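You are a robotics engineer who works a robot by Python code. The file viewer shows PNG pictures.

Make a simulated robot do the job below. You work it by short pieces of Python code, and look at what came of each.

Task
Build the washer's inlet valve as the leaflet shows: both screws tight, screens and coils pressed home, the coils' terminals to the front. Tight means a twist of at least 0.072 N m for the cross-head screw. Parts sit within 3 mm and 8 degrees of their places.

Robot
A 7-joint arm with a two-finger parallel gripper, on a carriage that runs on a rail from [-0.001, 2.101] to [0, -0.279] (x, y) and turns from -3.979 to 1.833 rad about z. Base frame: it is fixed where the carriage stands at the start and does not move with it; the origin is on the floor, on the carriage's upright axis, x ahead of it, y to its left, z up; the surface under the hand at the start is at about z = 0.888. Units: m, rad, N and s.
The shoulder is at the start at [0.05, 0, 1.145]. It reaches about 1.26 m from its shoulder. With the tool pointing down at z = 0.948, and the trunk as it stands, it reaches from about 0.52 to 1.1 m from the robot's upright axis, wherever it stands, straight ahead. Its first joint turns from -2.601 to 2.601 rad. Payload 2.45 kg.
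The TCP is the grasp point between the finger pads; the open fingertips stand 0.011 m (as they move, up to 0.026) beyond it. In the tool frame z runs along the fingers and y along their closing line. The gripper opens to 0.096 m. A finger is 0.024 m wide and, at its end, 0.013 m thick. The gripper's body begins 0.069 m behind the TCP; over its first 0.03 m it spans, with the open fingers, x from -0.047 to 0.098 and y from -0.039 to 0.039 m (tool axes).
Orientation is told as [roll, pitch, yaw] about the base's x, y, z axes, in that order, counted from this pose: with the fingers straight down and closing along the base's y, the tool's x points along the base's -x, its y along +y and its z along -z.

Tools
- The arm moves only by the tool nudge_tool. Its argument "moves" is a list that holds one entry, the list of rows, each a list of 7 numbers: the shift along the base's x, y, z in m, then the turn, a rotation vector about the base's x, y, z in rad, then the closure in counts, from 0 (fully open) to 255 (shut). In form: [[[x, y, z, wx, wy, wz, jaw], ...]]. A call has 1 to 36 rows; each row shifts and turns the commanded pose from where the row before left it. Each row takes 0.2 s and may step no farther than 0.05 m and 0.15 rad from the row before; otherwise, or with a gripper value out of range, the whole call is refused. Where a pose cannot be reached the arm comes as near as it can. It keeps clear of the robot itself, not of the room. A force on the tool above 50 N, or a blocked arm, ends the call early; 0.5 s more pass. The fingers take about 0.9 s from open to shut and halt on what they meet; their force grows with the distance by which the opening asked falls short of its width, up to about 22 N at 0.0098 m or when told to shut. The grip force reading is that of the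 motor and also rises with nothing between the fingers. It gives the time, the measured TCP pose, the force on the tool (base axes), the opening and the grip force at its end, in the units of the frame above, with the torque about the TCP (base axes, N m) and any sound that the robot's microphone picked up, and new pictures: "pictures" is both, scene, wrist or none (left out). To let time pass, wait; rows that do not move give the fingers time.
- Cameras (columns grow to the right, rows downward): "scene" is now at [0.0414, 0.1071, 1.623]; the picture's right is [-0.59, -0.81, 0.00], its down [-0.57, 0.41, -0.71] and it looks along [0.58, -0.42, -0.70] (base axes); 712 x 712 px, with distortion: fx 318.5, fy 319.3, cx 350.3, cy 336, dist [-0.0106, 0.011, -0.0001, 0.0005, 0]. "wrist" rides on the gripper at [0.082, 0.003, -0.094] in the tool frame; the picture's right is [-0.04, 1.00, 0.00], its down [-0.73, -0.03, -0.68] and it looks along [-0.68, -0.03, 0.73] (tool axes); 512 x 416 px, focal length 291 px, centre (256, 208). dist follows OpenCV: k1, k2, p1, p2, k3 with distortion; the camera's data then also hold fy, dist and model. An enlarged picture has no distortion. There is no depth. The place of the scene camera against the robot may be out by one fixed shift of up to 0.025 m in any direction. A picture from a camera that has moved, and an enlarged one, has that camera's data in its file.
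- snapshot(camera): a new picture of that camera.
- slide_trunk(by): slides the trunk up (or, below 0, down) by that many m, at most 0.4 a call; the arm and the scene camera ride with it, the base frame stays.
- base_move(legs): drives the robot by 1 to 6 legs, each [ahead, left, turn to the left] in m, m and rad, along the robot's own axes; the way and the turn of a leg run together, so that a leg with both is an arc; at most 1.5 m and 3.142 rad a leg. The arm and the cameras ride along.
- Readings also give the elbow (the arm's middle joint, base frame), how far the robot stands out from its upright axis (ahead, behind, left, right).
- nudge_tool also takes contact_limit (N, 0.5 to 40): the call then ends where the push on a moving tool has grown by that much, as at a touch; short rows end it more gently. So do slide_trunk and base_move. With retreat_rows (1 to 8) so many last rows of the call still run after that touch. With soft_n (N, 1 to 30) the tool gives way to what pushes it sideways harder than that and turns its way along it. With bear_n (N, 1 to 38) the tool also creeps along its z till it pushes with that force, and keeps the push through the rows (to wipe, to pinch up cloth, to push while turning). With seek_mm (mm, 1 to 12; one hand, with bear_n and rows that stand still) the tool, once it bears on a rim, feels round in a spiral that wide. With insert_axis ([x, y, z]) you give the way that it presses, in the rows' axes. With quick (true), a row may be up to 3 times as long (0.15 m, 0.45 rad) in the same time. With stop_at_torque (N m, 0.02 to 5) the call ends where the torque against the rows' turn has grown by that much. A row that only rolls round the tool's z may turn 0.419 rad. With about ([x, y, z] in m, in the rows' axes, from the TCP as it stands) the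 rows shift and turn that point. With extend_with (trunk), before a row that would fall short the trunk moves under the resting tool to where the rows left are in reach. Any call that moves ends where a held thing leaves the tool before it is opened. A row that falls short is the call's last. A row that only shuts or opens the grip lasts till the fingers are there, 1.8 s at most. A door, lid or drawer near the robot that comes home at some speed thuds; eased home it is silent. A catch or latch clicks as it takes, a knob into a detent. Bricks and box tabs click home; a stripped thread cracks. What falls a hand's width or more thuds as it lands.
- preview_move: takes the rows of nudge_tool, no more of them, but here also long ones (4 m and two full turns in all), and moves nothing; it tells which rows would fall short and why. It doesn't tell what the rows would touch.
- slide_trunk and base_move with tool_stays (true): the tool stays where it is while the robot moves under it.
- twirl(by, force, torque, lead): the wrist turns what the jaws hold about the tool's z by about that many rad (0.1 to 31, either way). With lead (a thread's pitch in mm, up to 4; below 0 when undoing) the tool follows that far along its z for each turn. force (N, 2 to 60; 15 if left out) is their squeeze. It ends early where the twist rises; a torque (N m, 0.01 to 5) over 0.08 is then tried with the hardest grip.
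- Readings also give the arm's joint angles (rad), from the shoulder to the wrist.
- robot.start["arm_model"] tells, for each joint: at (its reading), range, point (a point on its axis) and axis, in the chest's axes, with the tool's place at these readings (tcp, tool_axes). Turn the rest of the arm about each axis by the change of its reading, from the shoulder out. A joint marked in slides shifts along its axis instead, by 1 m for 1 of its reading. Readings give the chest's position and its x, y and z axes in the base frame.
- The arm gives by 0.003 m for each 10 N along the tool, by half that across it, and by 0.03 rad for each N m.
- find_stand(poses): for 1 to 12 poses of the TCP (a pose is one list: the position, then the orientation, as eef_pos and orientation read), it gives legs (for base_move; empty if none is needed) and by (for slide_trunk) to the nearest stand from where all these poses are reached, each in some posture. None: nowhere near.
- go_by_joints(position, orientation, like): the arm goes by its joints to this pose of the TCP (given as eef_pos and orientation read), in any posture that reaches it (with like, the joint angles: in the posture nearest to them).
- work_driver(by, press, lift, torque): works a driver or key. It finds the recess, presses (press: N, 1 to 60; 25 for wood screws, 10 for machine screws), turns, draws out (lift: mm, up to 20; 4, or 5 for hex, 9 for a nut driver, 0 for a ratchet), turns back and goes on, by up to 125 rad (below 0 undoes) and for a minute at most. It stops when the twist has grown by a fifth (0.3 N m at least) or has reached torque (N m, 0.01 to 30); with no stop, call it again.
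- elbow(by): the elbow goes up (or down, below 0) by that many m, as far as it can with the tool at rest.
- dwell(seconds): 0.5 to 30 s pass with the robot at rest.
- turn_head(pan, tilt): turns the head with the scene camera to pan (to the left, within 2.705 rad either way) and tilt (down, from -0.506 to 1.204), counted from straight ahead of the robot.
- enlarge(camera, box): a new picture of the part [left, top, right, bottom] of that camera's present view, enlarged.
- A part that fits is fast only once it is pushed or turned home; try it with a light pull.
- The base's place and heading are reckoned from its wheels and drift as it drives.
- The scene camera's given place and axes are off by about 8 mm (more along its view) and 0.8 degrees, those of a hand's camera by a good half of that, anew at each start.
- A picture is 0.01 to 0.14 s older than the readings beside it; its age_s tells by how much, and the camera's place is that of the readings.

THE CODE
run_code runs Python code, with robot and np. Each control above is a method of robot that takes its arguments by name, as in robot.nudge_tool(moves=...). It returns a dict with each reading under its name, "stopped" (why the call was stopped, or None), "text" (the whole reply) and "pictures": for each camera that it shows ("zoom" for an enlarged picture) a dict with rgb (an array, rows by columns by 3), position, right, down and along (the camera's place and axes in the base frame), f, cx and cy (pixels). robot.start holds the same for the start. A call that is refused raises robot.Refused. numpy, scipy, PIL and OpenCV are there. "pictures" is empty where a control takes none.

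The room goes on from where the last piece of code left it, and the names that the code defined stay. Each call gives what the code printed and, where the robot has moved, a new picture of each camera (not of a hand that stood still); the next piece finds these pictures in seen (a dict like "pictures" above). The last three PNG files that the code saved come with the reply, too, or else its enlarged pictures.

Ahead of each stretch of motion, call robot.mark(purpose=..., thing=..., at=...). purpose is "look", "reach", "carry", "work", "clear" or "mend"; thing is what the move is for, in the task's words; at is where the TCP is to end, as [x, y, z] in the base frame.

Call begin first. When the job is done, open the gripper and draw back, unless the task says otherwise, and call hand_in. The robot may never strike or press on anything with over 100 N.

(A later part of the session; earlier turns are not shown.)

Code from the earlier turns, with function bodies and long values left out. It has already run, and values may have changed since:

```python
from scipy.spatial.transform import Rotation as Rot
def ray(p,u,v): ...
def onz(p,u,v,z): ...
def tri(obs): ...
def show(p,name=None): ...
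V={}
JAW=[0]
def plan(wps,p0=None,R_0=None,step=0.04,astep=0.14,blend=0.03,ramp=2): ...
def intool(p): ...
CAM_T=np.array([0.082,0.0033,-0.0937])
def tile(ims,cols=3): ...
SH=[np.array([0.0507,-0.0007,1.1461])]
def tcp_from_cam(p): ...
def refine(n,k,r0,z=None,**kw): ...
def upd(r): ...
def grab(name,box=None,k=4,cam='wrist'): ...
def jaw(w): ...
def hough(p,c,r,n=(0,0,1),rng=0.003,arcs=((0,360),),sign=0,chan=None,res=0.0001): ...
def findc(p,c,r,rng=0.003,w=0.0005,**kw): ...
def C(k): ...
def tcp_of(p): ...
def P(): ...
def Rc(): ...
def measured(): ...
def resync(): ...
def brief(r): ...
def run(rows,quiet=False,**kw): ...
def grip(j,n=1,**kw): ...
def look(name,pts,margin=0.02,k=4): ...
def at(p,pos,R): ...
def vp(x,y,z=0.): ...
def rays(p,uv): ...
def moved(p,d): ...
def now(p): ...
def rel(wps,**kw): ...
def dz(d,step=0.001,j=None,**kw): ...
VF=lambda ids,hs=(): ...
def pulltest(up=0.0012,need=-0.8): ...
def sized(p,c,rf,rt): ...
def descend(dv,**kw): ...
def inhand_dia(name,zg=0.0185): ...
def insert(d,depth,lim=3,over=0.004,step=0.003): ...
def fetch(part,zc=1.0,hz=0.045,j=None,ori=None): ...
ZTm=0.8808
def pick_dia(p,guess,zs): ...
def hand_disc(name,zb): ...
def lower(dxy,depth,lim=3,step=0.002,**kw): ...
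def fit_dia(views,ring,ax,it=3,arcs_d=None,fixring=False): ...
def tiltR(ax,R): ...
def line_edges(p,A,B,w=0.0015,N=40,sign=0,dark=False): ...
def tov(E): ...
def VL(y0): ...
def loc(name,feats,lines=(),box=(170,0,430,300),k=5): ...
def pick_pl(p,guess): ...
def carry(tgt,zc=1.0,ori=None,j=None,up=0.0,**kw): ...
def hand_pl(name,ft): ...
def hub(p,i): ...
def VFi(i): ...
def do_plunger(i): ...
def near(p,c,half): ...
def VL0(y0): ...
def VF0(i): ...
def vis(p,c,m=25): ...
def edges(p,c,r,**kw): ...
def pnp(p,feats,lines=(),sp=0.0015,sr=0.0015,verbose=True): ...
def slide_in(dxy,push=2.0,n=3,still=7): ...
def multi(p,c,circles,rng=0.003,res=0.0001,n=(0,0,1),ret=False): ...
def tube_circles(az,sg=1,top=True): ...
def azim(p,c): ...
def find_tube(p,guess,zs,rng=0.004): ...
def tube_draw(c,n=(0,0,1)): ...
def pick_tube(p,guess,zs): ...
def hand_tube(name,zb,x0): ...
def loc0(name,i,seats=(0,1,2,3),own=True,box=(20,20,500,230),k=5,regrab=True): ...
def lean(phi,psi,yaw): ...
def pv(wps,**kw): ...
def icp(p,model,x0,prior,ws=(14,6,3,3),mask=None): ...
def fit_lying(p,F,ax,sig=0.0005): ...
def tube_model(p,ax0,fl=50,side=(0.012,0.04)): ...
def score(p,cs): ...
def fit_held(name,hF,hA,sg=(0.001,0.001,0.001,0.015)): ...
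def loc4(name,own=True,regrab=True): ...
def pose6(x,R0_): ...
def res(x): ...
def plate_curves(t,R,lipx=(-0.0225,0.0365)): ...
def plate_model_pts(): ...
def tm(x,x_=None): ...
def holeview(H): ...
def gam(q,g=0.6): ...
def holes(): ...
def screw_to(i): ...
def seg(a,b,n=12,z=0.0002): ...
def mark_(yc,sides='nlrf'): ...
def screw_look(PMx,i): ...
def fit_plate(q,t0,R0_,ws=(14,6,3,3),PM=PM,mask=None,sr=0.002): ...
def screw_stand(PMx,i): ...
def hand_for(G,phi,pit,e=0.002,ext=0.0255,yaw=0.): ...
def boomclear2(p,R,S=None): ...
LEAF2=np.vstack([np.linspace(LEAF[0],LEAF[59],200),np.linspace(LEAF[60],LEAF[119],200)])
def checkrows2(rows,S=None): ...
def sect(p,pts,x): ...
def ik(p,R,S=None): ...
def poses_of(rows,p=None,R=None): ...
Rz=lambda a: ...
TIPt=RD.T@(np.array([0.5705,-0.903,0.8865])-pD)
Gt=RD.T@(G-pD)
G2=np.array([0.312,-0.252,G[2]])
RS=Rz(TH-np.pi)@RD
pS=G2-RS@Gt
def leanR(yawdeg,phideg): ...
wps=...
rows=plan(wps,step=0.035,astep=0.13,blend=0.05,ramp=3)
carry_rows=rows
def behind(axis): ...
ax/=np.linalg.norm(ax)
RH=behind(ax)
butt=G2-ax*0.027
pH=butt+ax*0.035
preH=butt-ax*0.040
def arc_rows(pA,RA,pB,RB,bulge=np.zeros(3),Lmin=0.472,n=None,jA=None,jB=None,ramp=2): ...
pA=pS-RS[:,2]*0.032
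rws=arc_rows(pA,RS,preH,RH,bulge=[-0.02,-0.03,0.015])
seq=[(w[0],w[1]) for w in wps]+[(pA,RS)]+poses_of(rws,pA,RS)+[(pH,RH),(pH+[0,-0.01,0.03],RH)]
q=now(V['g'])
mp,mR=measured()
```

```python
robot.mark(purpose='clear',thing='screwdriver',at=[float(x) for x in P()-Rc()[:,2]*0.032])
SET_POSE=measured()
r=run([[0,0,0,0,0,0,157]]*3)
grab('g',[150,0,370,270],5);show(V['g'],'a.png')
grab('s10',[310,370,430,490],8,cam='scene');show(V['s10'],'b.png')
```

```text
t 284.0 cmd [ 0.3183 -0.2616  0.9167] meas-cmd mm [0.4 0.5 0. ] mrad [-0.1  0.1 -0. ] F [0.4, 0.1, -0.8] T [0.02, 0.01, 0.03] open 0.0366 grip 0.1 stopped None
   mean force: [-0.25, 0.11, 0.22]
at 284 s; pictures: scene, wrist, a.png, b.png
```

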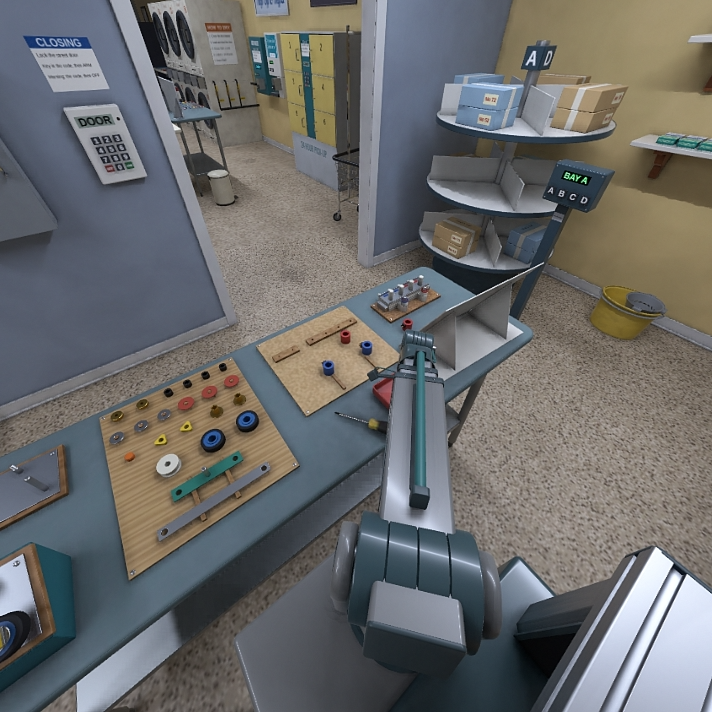

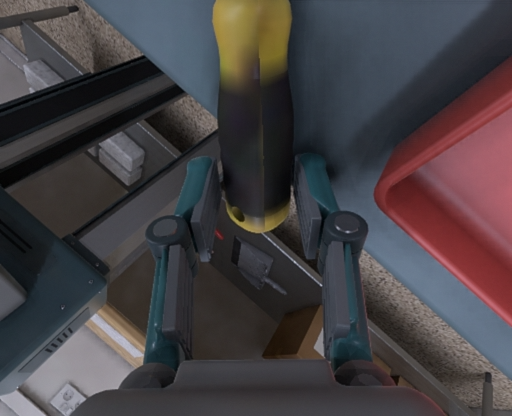

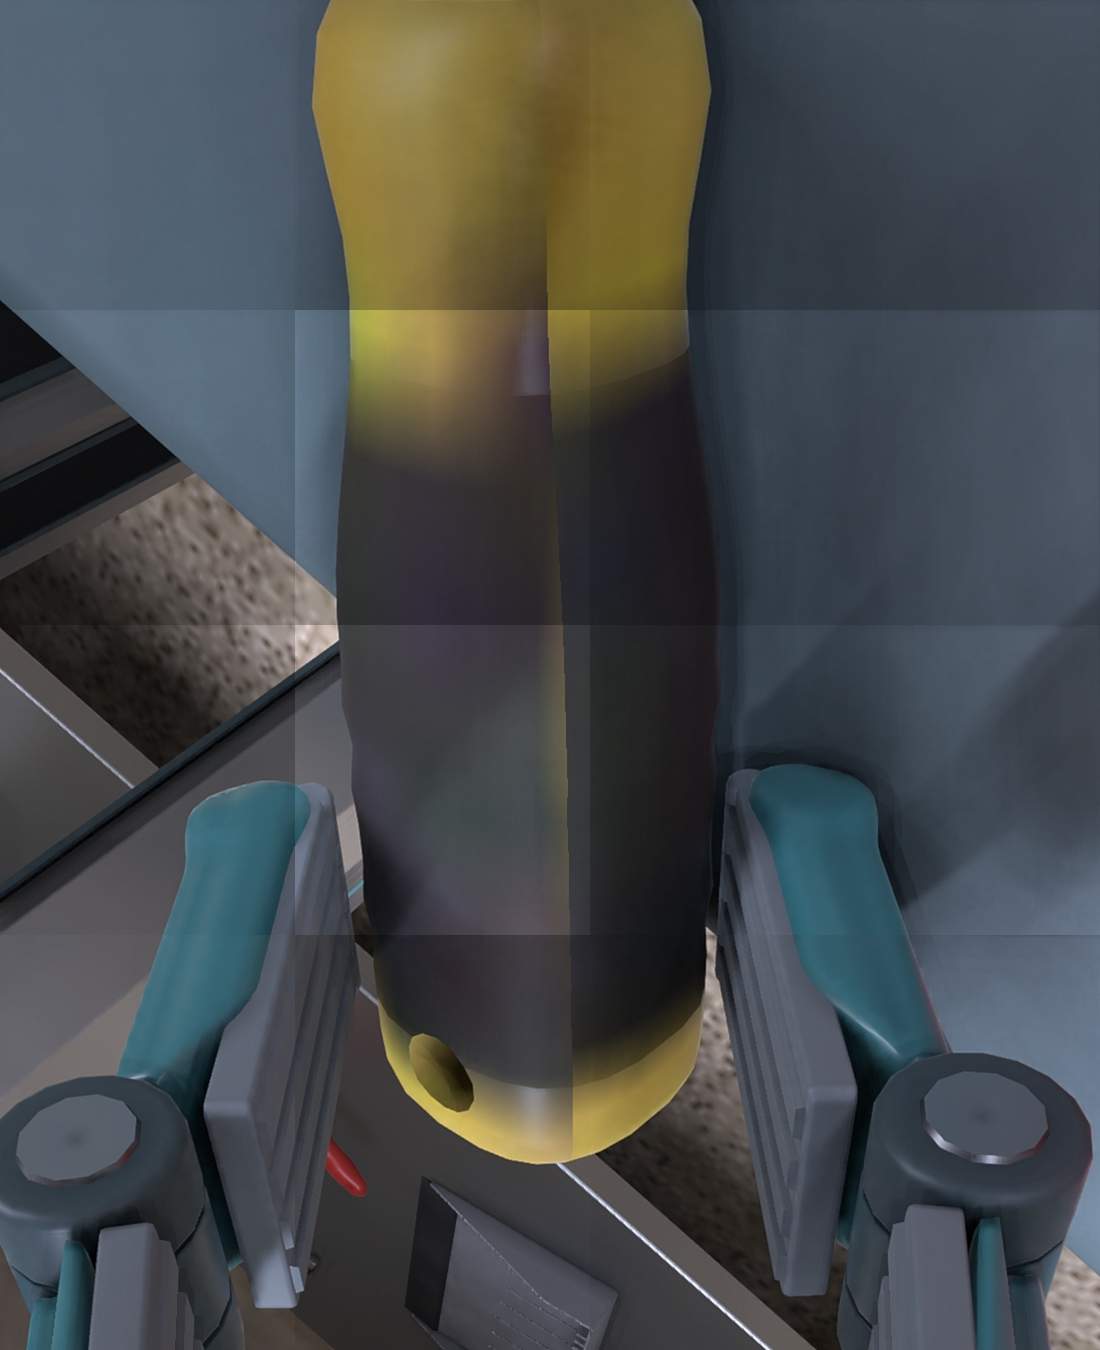

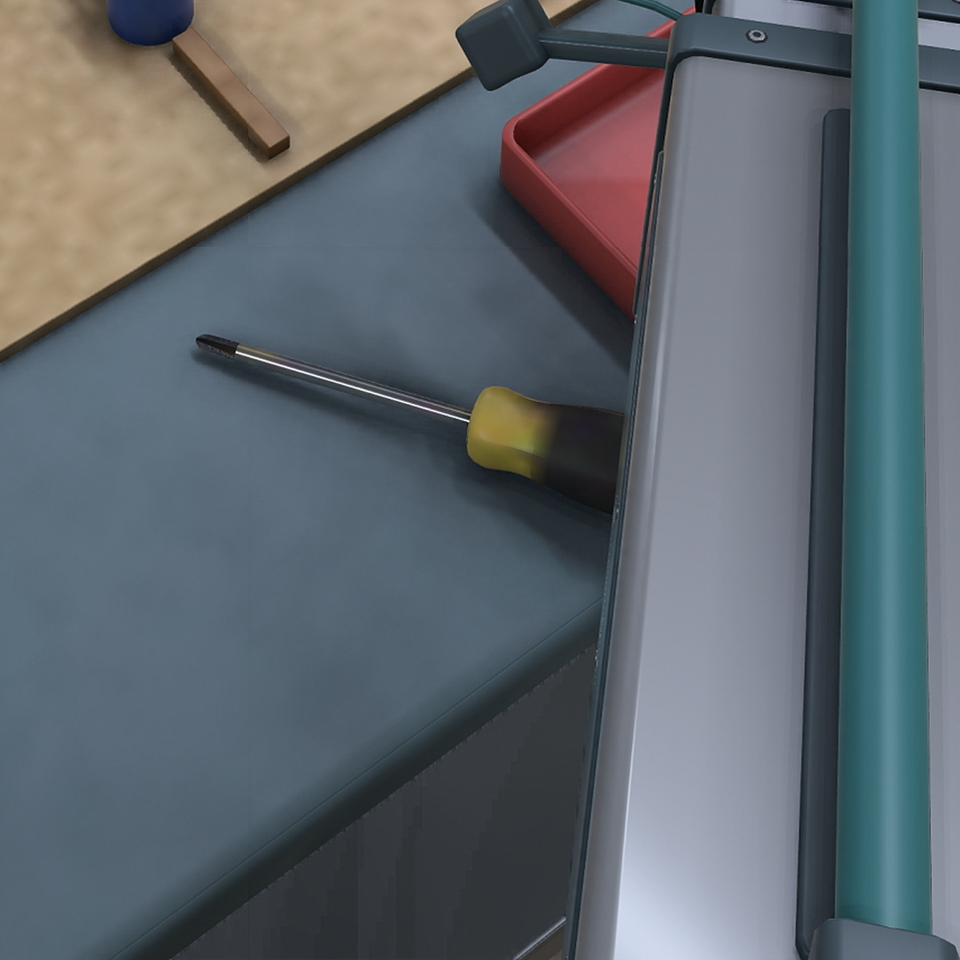

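```python
def hand_pts(w):
    pts=[]
    def box(x0,x1,y0,y1,z0,z1,d=0.006):
        g=np.meshgrid(*[np.linspace(a,b,max(2,int((b-a)/d)+1)) for a,b in((x0,x1),(y0,y1),(z0,z1))]);pts.append(np.c_[[k.ravel() for k in g]].T)
    for s in(1,-1):
        a,b=sorted([s*w/2,s*(w/2+0.013)]);box(-0.012,0.012,a,b,-0.02,0.026)
        a,b=sorted([s*(w/2+0.005),s*(w/2+0.021)]);box(-0.014,0.014,a,b,-0.069,-0.015)
    box(-0.047,0.05,-0.039,0.039,-0.16,-0.069,0.01)
    return np.vstack(pts)
def clear_near(p,R,w,bt,axd):
    X=hand_pts(w)@R.T+p
    s=np.clip((X-bt)@axd,0.012,0.10);dd=np.linalg.norm(X-(bt+s[:,None]*axd),axis=1)-0.0175
    def dbox(lo,hi): return np.linalg.norm(np.maximum(np.maximum(lo-X,X-hi),0),axis=1).min()
    return dd.min(),dbox(np.array([0.300,-1,0.8]),np.array([0.9,1,ZTm])),dbox(np.array([0.355,-0.43,0.8]),np.array([0.46,-0.281,ZTm+0.03]))
mp,mR=measured();G2m=mp+mR@Gt;ax=mR@(TIPt-Gt);ax/=np.linalg.norm(ax);RH=behind(ax)
butt=G2m-ax*0.027;preH=butt-ax*0.036+[0,0,0.003]
p0=P();R0c=Rc();pA=p0-R0c[:,2]*0.028
rows=[[*map(float,-R0c[:,2]*d),0,0,0,j_] for d,j_ in((0.004,157),(0.010,145),(0.014,128))]
rows+=arc_rows(pA,R0c,preH,RH,bulge=[-0.022,-0.022,0.014],jA=128,jB=128,ramp=1,n=15)
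for (p_,R_),r_ in zip(poses_of(rows),rows):
    j_,W=ik(p_,R_);print(j_.round(0),'tcp',p_.round(3),'clear',(np.array(clear_near(p_,R_,0.096*(1-r_[6]/255),butt,ax))*1e3).round(1),'leaf',round(np.linalg.norm(LEAF2-W,axis=1).min(),3),round(np.linalg.norm(r_[3:6]),3))
print(robot.preview_move(moves=[rows])['text'])
```

```text
[  47.  -11.  497.    5. -109.  101.] tcp [ 0.319 -0.263  0.92 ] clear [0.8 0.6 2.4] leaf 0.114 0.0
[  47.  -10.  500.    5. -111.  101.] tcp [ 0.322 -0.268  0.929] clear [5.7 8.  7.5] leaf 0.108 0.0
[  48.   -9.  505.    5. -112.  101.] tcp [ 0.326 -0.274  0.941] clear [16.7 18.3  5.8] leaf 0.1 0.0
[  50.   -9.  499.    7. -111.  100.] tcp [ 0.321 -0.277  0.941] clear [16.3 18.8  9.9] leaf 0.096 0.057
[  54.   -9.  489.   11. -109.   96.] tcp [ 0.311 -0.283  0.942] clear [16.4 19.3 17.9] leaf 0.098 0.114
[  57.   -9.  480.   16. -108.   92.] tcp [ 0.301 -0.289  0.942] clear [17.4 19.6 24.4] leaf 0.113 0.114
[  61.  -10.  474.   20. -106.   88.] tcp [ 0.293 -0.293  0.942] clear [19.1 19.7 29.4] leaf 0.135 0.114
[  65.  -11.  472.   25. -106.   84.] tcp [ 0.287 -0.299  0.94 ] clear [20.4 19.3 32.6] leaf 0.159 0.114
[  69.  -12.  472.   30. -105.   80.] tcp [ 0.281 -0.305  0.938] clear [22.  18.5 35.6] leaf 0.185 0.114
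[  72.  -14.  472.   34. -105.   76.] tcp [ 0.276 -0.308  0.935] clear [23.7 17.7 38.9] leaf 0.212 0.114
[  75.  -16.  472.   39. -105.   72.] tcp [ 0.271 -0.309  0.933] clear [24.7 17.2 42.3] leaf 0.24 0.114
[  78.  -18.  472.   44. -105.   69.] tcp [ 0.266 -0.307  0.93 ] clear [25.1 17.  45.6] leaf 0.267 0.114
[  80.  -21.  472.   49. -106.   65.] tcp [ 0.262 -0.303  0.926] clear [24.8 17.  48.4] leaf 0.293 0.114
[  82.  -24.  473.   53. -107.   61.] tcp [ 0.26  -0.299  0.923] clear [23.5 16.8 50.7] leaf 0.317 0.114
[  84.  -27.  478.   58. -108.   58.] tcp [ 0.259 -0.296  0.918] clear [21.4 15.1 51.9] leaf 0.341 0.114
[  85.  -30.  485.   63. -109.   55.] tcp [ 0.259 -0.293  0.913] clear [18.7 12.9 52.6] leaf 0.363 0.114
[  86.  -34.  492.   67. -110.   51.] tcp [ 0.259 -0.288  0.907] clear [16.2 10.4 52.8] leaf 0.384 0.114
[  86.  -35.  496.   69. -111.   50.] tcp [ 0.26  -0.285  0.903] clear [15.2  9.1 52.8] leaf 0.394 0.057
every row is in reach
at 284 s; pictures: scene, wrist
```

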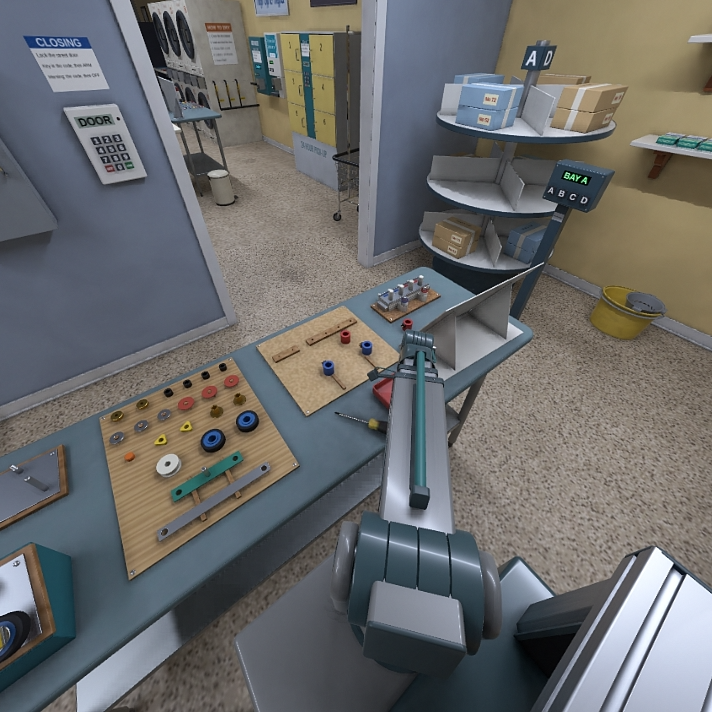

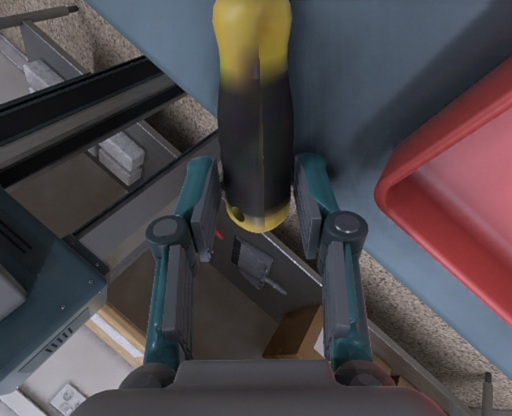

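```python
for i,j_ in enumerate((157,157,148,140,132)): rows[i][6]=j_
robot.mark(purpose='reach',thing='screwdriver',at=[float(x) for x in butt+ax*0.035])
r=run(rows)
grab('f',[140,0,380,260],5);show(V['f'],'a.png')
grab('s10',[310,370,490,520],6,cam='scene');show(V['s10'],'b.png')
```

```text
t 288.2 cmd [ 0.2598 -0.2854  0.9033] meas-cmd mm [ 0.2  1.1 -1. ] mrad [-0.1 -1.2 -3.9] F [0.3, -0.5, -0.2] T [0.0, -0.01, 0.01] open 0.0476 grip 0.1 stopped None
at 288 s; pictures: scene, wrist, a.png, b.png
```

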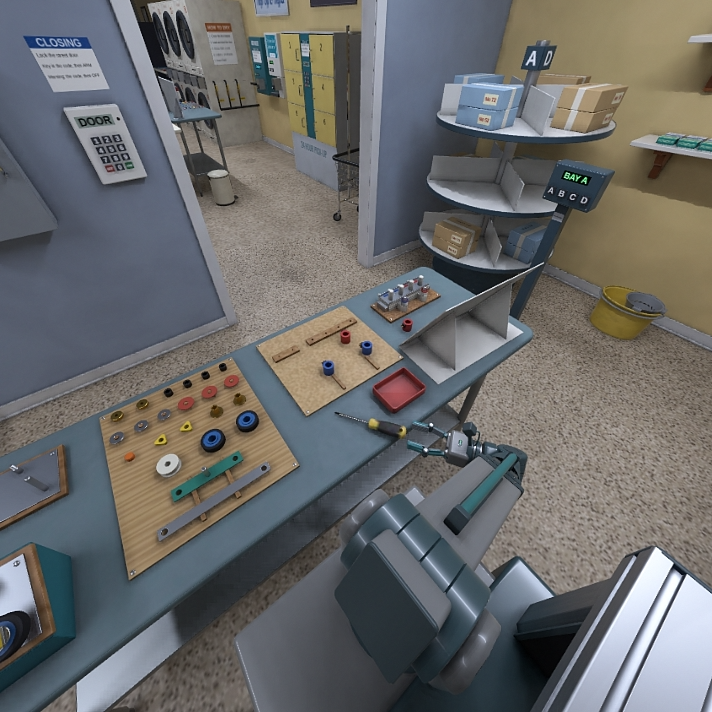

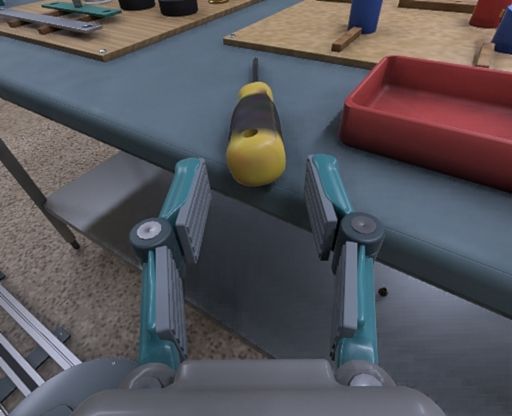

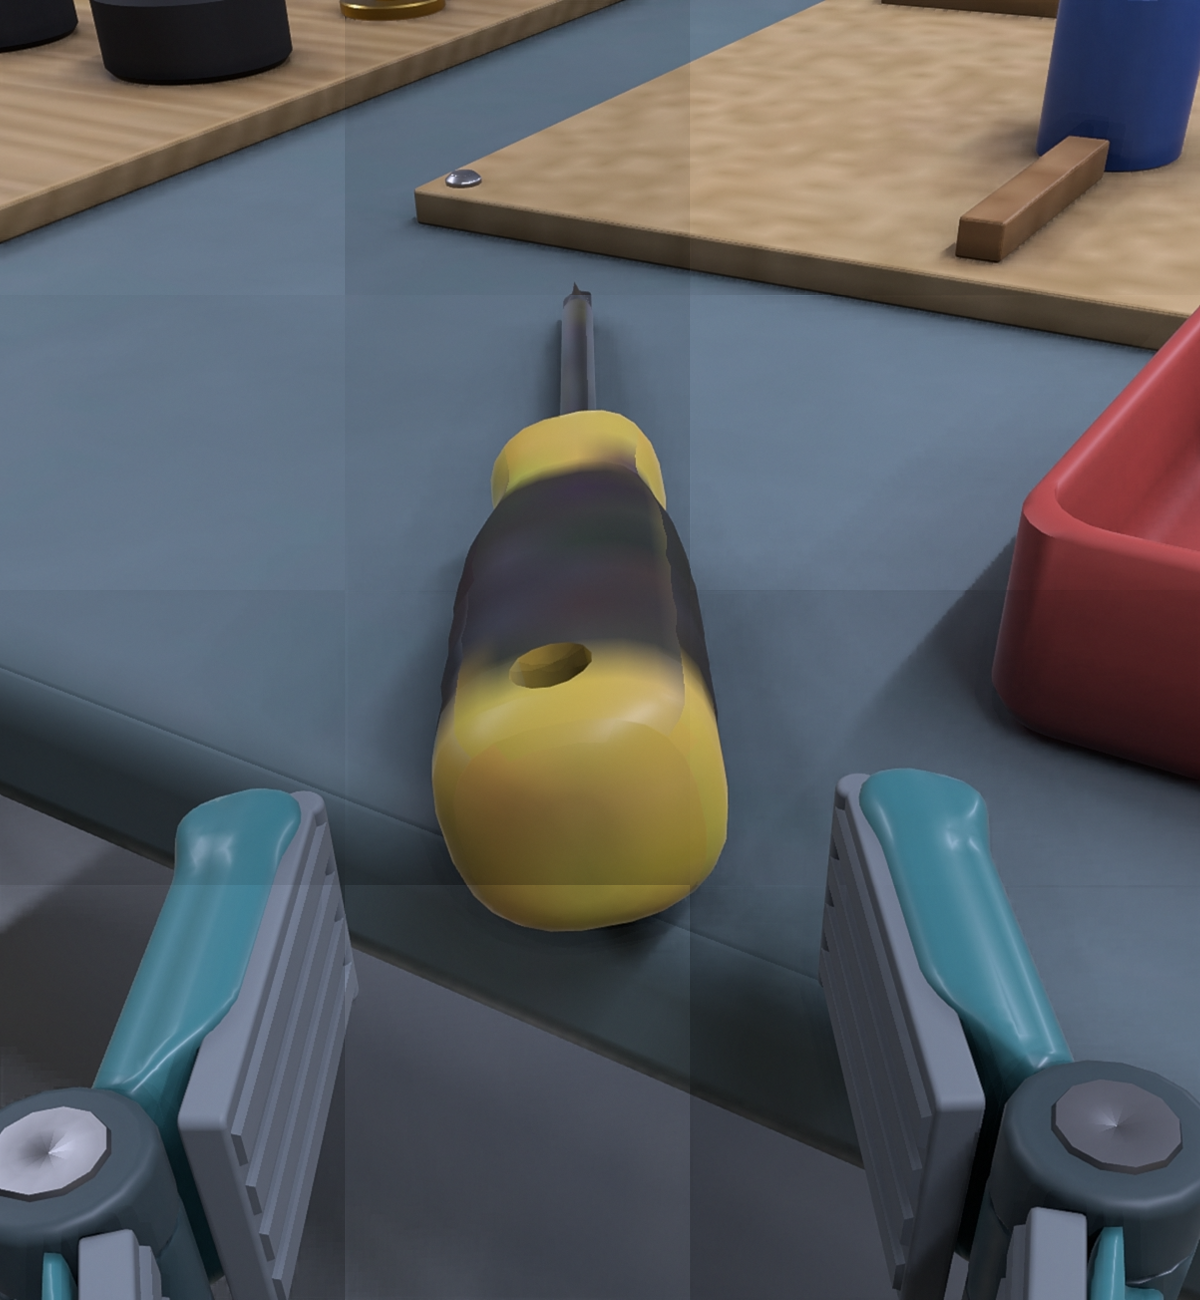

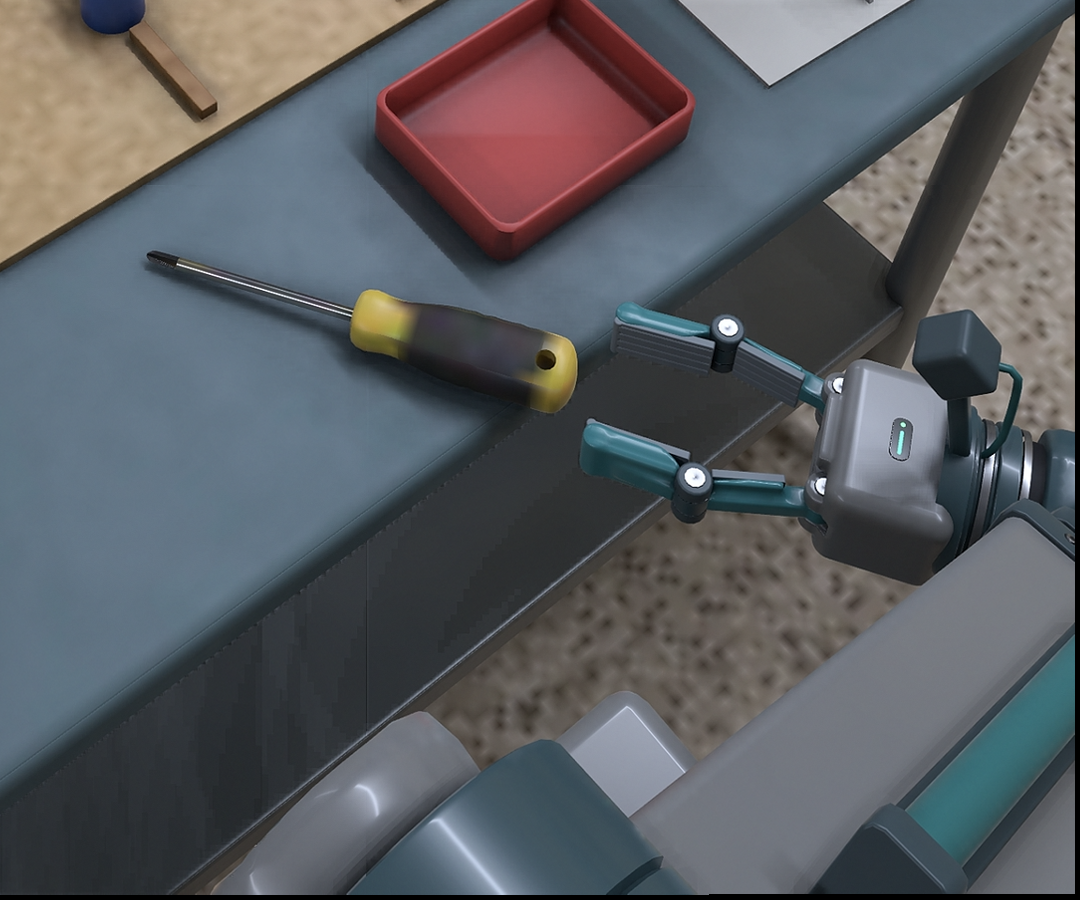

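```python
grab('i',[215,40,295,110],12);grab('s12',[325,400,385,440],18,cam='scene');grab('s13',[375,405,445,465],16,cam='scene')
show(V['i'],'a.png');show(V['s12'],'b.png');show(V['s13'],'c.png')
```

```text
at 288 s; pictures: a.png, b.png, c.png
```

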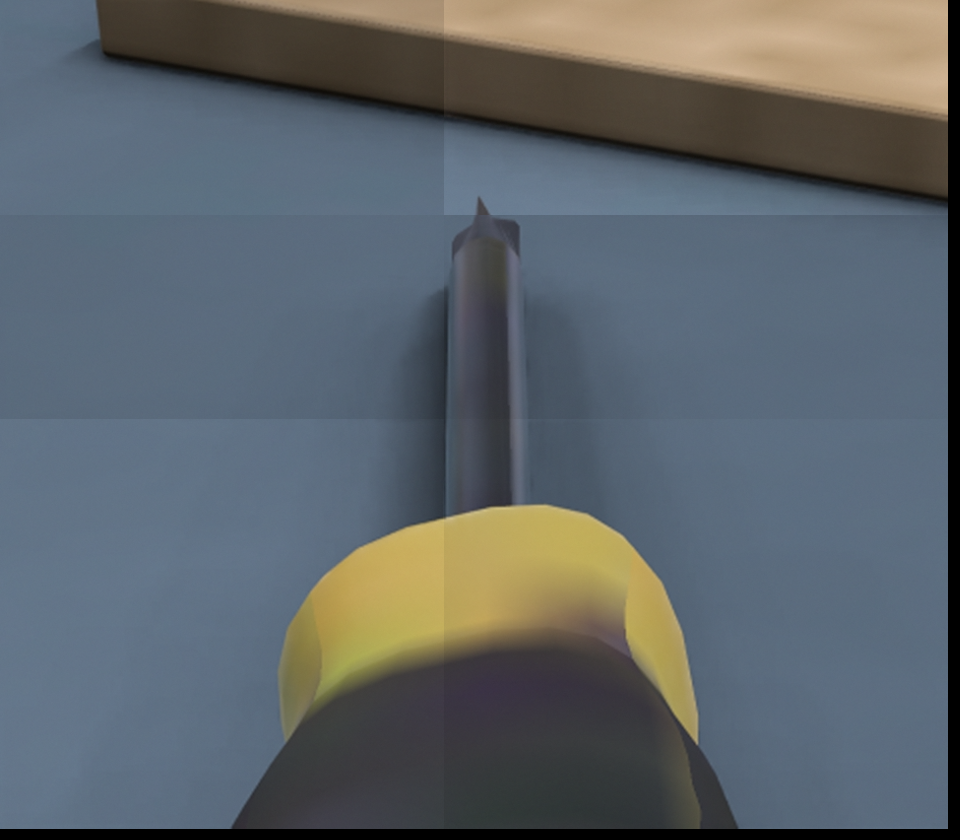

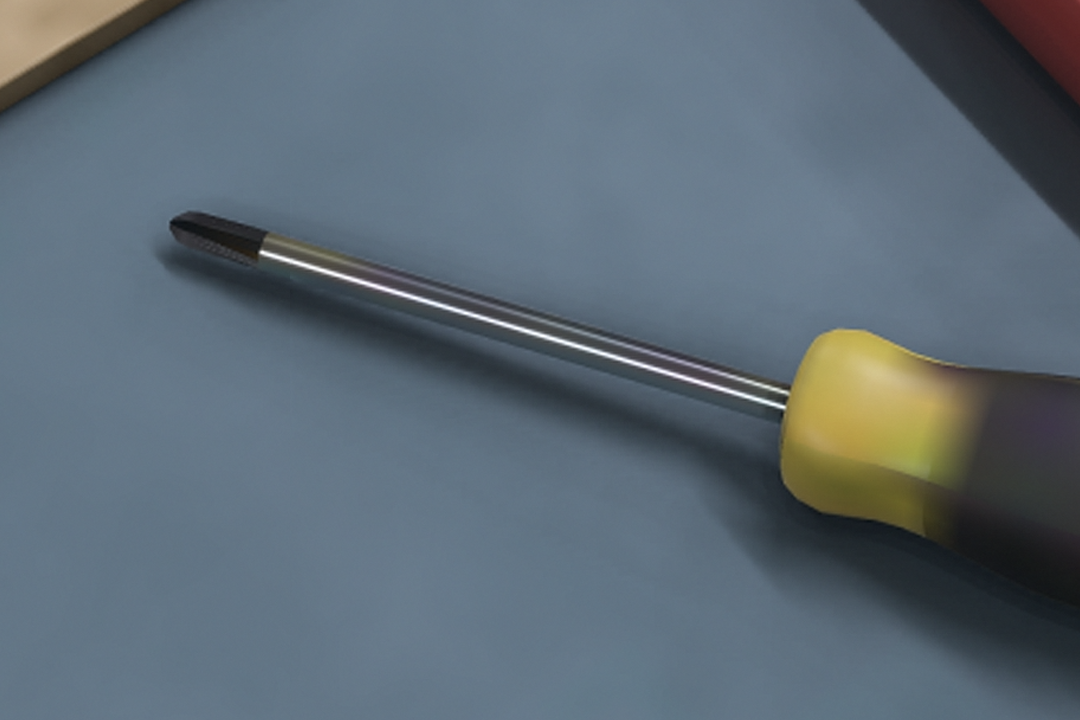

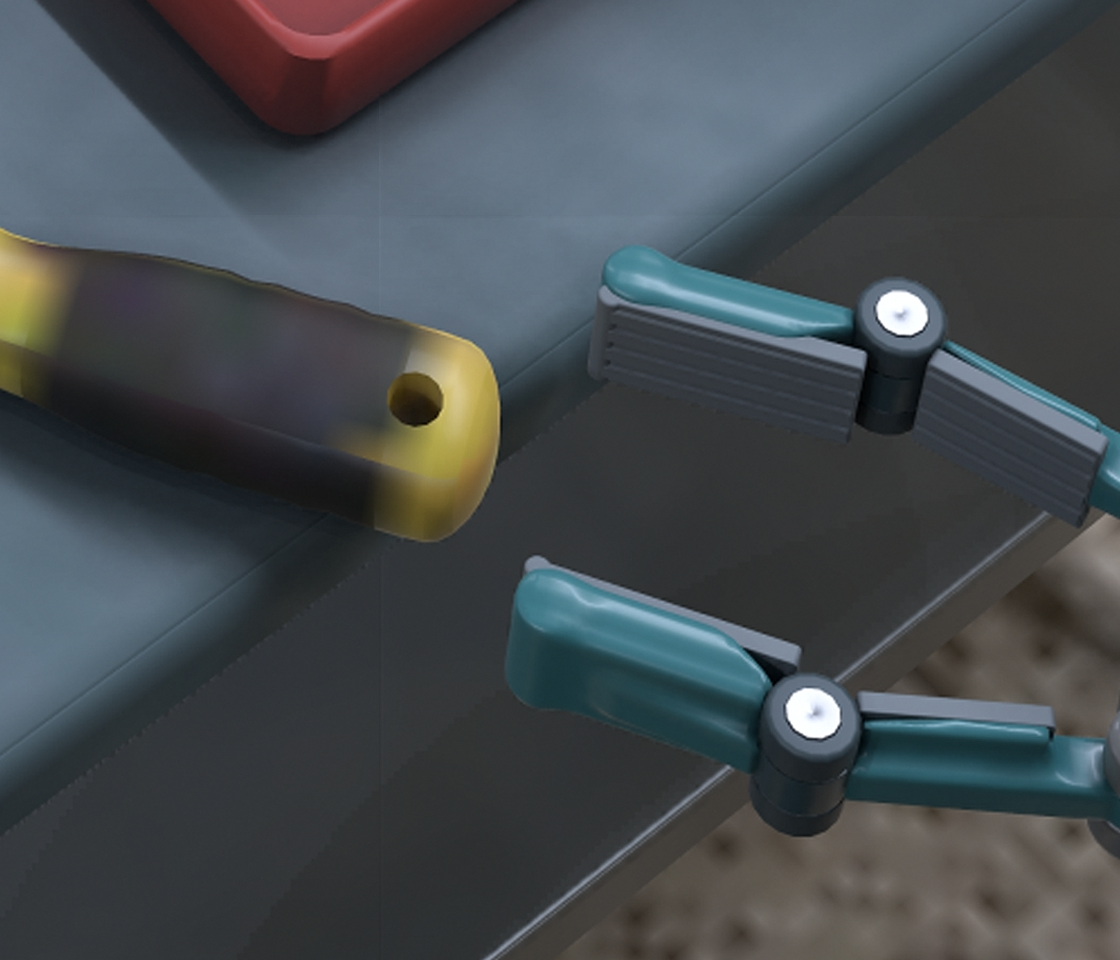

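```python
mp,mR=measured();qf=now(V['f']);qi=now(V['i'])
grab('s14',[295,400,325,425],18,cam='scene');show(V['s14'],'a.png')
s12,s13,s14=C('s12'),C('s13'),C('s14')
T=lambda X:(mR.T@(X-mp)*1e3).round(1)
for nm,obs in (('tip-4.5',[(qi,485.5,230),(s12,192,230)]),('hole',[(qf,550,665),(s13,415,399)]),('capR',[(qf,1116,1125),(s13,901,313)]),('capL',[(qf,52,1152),(s13,812,712)])):
    X,e=tri(obs);print(nm,X,T(X),np.round(np.array(e)*1e3,2))
print('board corner by wrist',onz(qi,104,54,ZTm),onz(qi,948,199,ZTm))
print('board by scene',onz(s12,0,112,ZTm),onz(s12,187,0,ZTm))
# butt outline centre
print([T(onz(qf,u,v,0.8975)) for u,v in((433,775),(727,810))])
```

```text
tip-4.5 [ 0.4587 -0.1545  0.8835] [ -5.5  -1.6 238. ] [0.68 0.68]
hole [ 0.3004 -0.2541  0.9081] [ 8.6 -3.6 49.9] [0.89 0.89]
capR [ 0.2624 -0.3273  0.9126] [  9.1  37.4 -21.9] [1.09 1.09]
capL [ 0.222  -0.2637  0.9129] [  9.5 -37.9 -21.4] [0.32 0.32]
board corner by wrist [ 0.4927 -0.087   0.8808] [ 0.4916 -0.1835  0.8808]
board by scene [ 0.496  -0.1426  0.8808] [ 0.4957 -0.1789  0.8808]
[array([ -2.2, -16.6,  47. ]), array([-2.7, 15.7, 38.6])]
at 288 s; pictures: a.png
```

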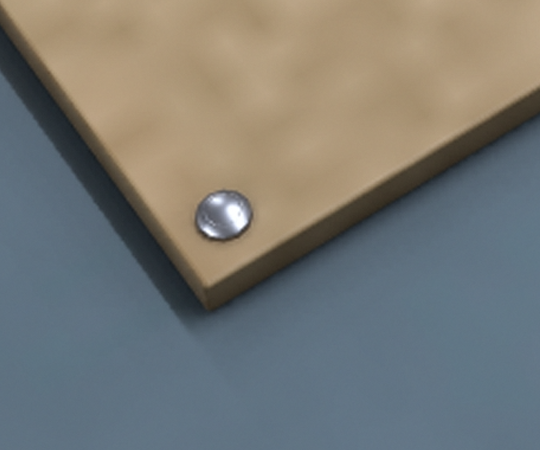

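```python
print(CAM_T,intool(V['f'])['position'],intool(V['f'])['along'])
grab('i2',[150,145,240,275],10);grab('i3',[285,145,375,275],10)
show(tile([gam(V['i2'],0.8),gam(V['i3'],0.8)],2),'a.png')
```

```text
[ 0.082   0.0033 -0.0937] [ 0.0846  0.0039 -0.0936] [-0.6715 -0.0303  0.7404]
at 288 s; pictures: a.png
```

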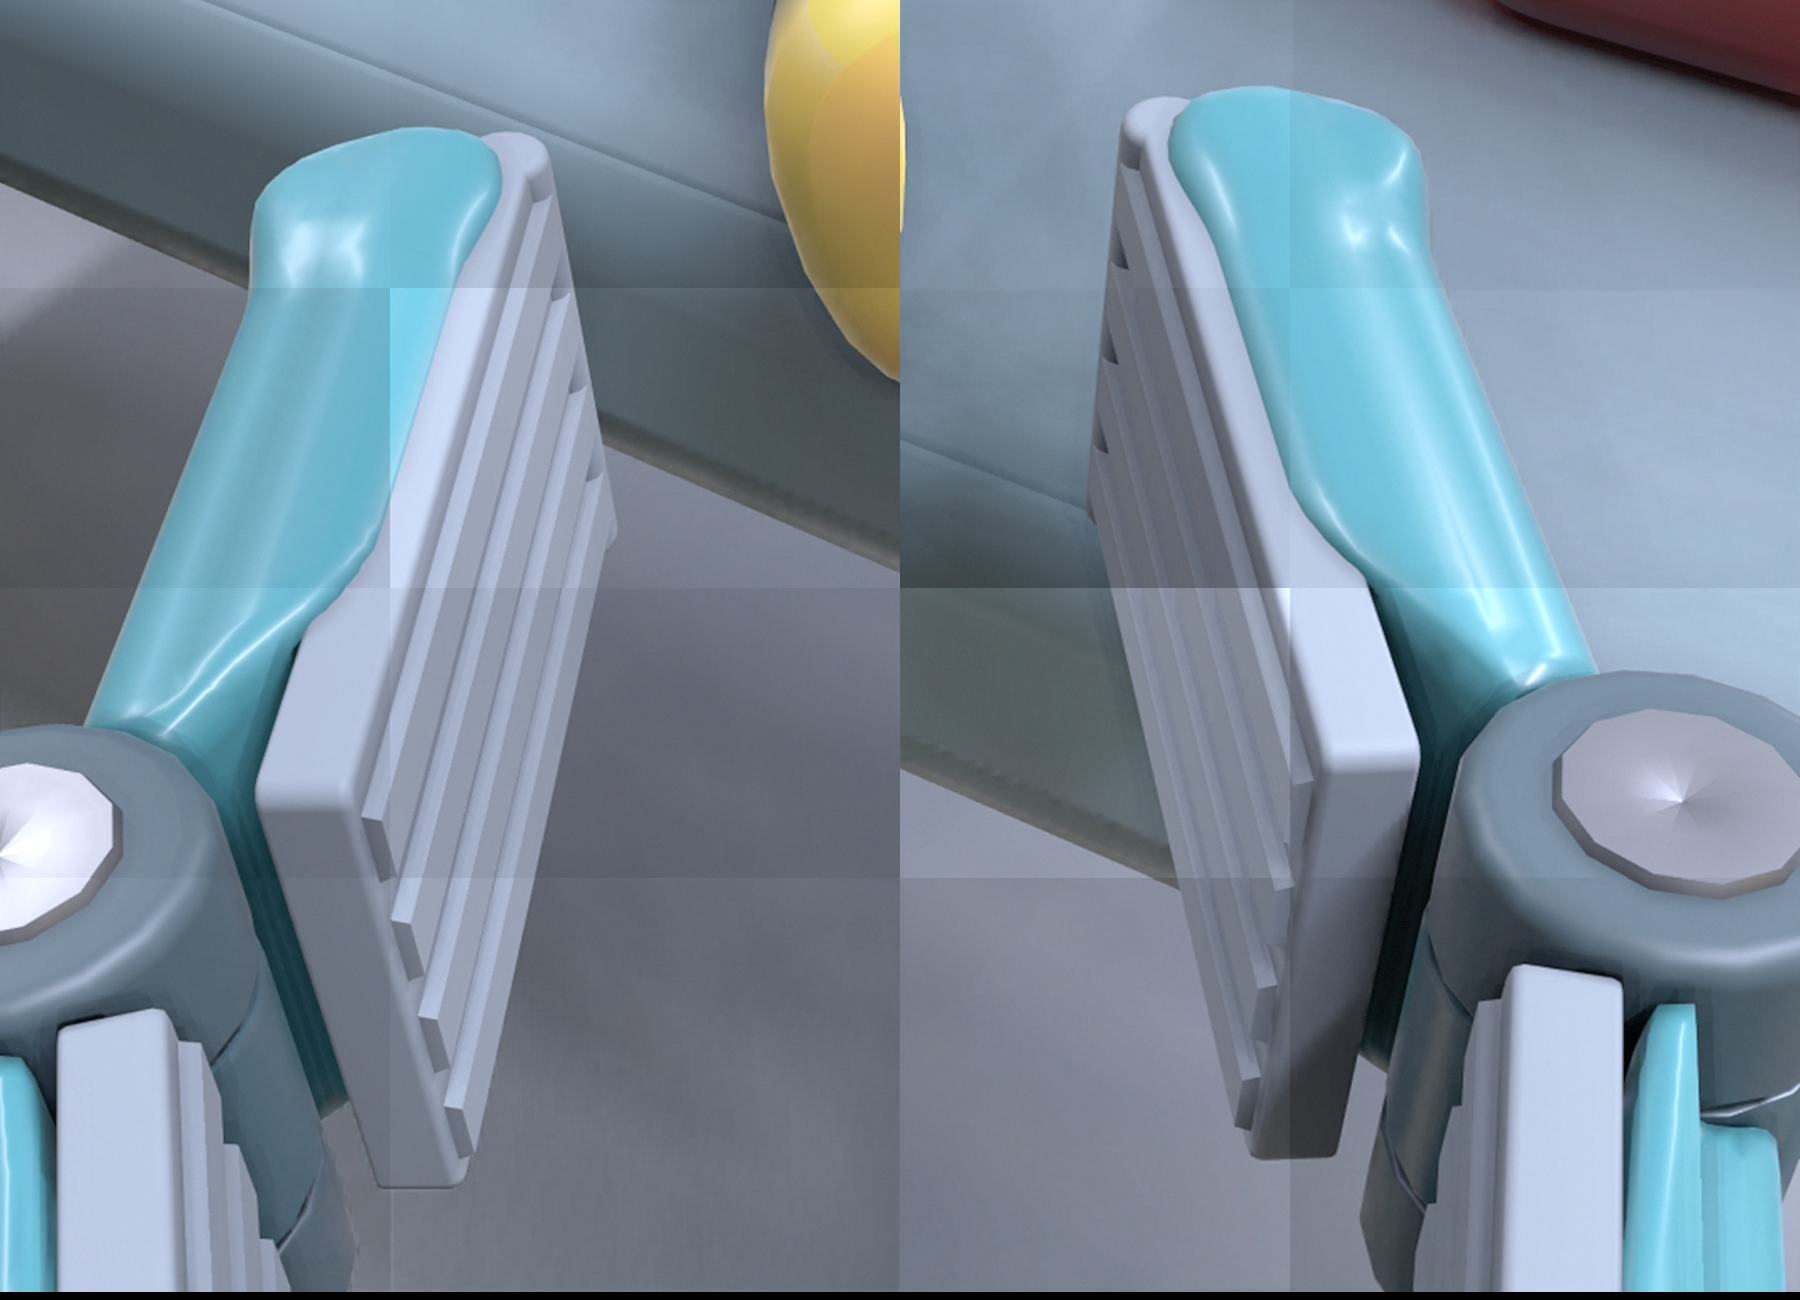

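```python
tL,tR=intool(V['i2']),intool(V['i3'])
def pair(a,b,w=0.0476):
    o,d1=ray(tL,*a);_,d2=ray(tR,b[0]-900,b[1])
    s=np.linalg.lstsq(np.c_[-d1,d2],np.array([0,w,0]),rcond=None)[0];A,B=o+s[0]*d1,o+s[1]*d2
    return (A+B)/2*1e3,(B-A)*1e3
for a,b in zip([(382,820),(411,920),(439,1018),(464,1108),(397,877),(424,975),(450,1070),(475,1155),(548,200),(569,292),(586,388),(602,476)],[(1296,783),(1275,890),(1256,987),(1241,1078),(1289,845),(1269,945),(1253,1040),(1236,1128),(1122,168),(1111,263),(1101,360),(1094,449)]):
    m,d=pair(a,b);print(m.round(2),d.round(2))
```

```text
[ 12.     0.61 -22.48] [-0.08 47.6  -0.08]
[  6.46   0.52 -22.29] [-0.18 47.6  -0.19]
[  0.84   0.46 -22.1 ] [-0.09 47.6  -0.1 ]
[ -4.49   0.44 -22.13] [-0.06 47.6  -0.07]
[  9.24   0.63 -22.73] [-0.16 47.6  -0.17]
[  3.81   0.54 -22.6 ] [-0.14 47.6  -0.16]
[ -1.58   0.52 -22.64] [-0.09 47.6  -0.1 ]
[ -7.09   0.46 -22.46] [-0.1  47.6  -0.13]
[ 9.12  0.33 20.42] [-0.18 47.6  -0.12]
[ 3.36  0.32 21.09] [-0.22 47.6  -0.15]
[-2.44  0.25 21.11] [-0.18 47.6  -0.14]
[-7.89  0.25 20.91] [-0.16 47.6  -0.13]
at 288 s; pictures: none, as the robot has not moved
```

```python
mp,mR=measured()
tipax=np.array([-0.0035,-0.0018,0.2388]);hax=np.array([-0.0027,-0.0007,0.0462])
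a=(tipax-hax)/np.linalg.norm(tipax-hax)
tgt_t=hax+a*0.019
Rn=Rot.from_rotvec(np.cross([0,0,1],a)).as_matrix()
pn=P()+Rc()@tgt_t;Rn=Rc()@Rn
print(pn,ik(pn,Rn)[0],np.array(clear_near(pn,Rn,0.044,butt,ax))*1e3)
mid=pn-Rn[:,2]*0.05+[0,0,0.001]
rows=plan([(mid,Rn,jaw(0.044))],step=0.005,ramp=0)+plan([(pn,Rn,jaw(0.044))],p0=mid,R_0=Rn,step=0.005,ramp=0)
for r_ in rows: r_[6]=jaw(0.043)
print(len(rows),robot.preview_move(moves=[rows])['text'])
r=run(rows,contact_limit=2.5)
grab('f',[170,20,350,340],5);show(V['f'],'a.png')
grab('s13',[325,390,445,465],10,cam='scene');show(V['s13'],'c.png')
```

```text
[ 0.3139 -0.2493  0.8968] [  77.355   -37.7652  478.0171   74.2102 -103.9659   49.6703] [ 3.5429  2.4746 14.1563]
15 every row is in reach
t 291.8 cmd [ 0.3139 -0.2493  0.8968] meas-cmd mm [ 0.3  1.2 -0.7] mrad [-2.3  0.9  2.2] F [-0.5, 0.4, -0.5] T [-0.01, -0.03, -0.03] open 0.043 grip 0.1 stopped None
at 292 s; pictures: scene, wrist, a.png, c.png
```

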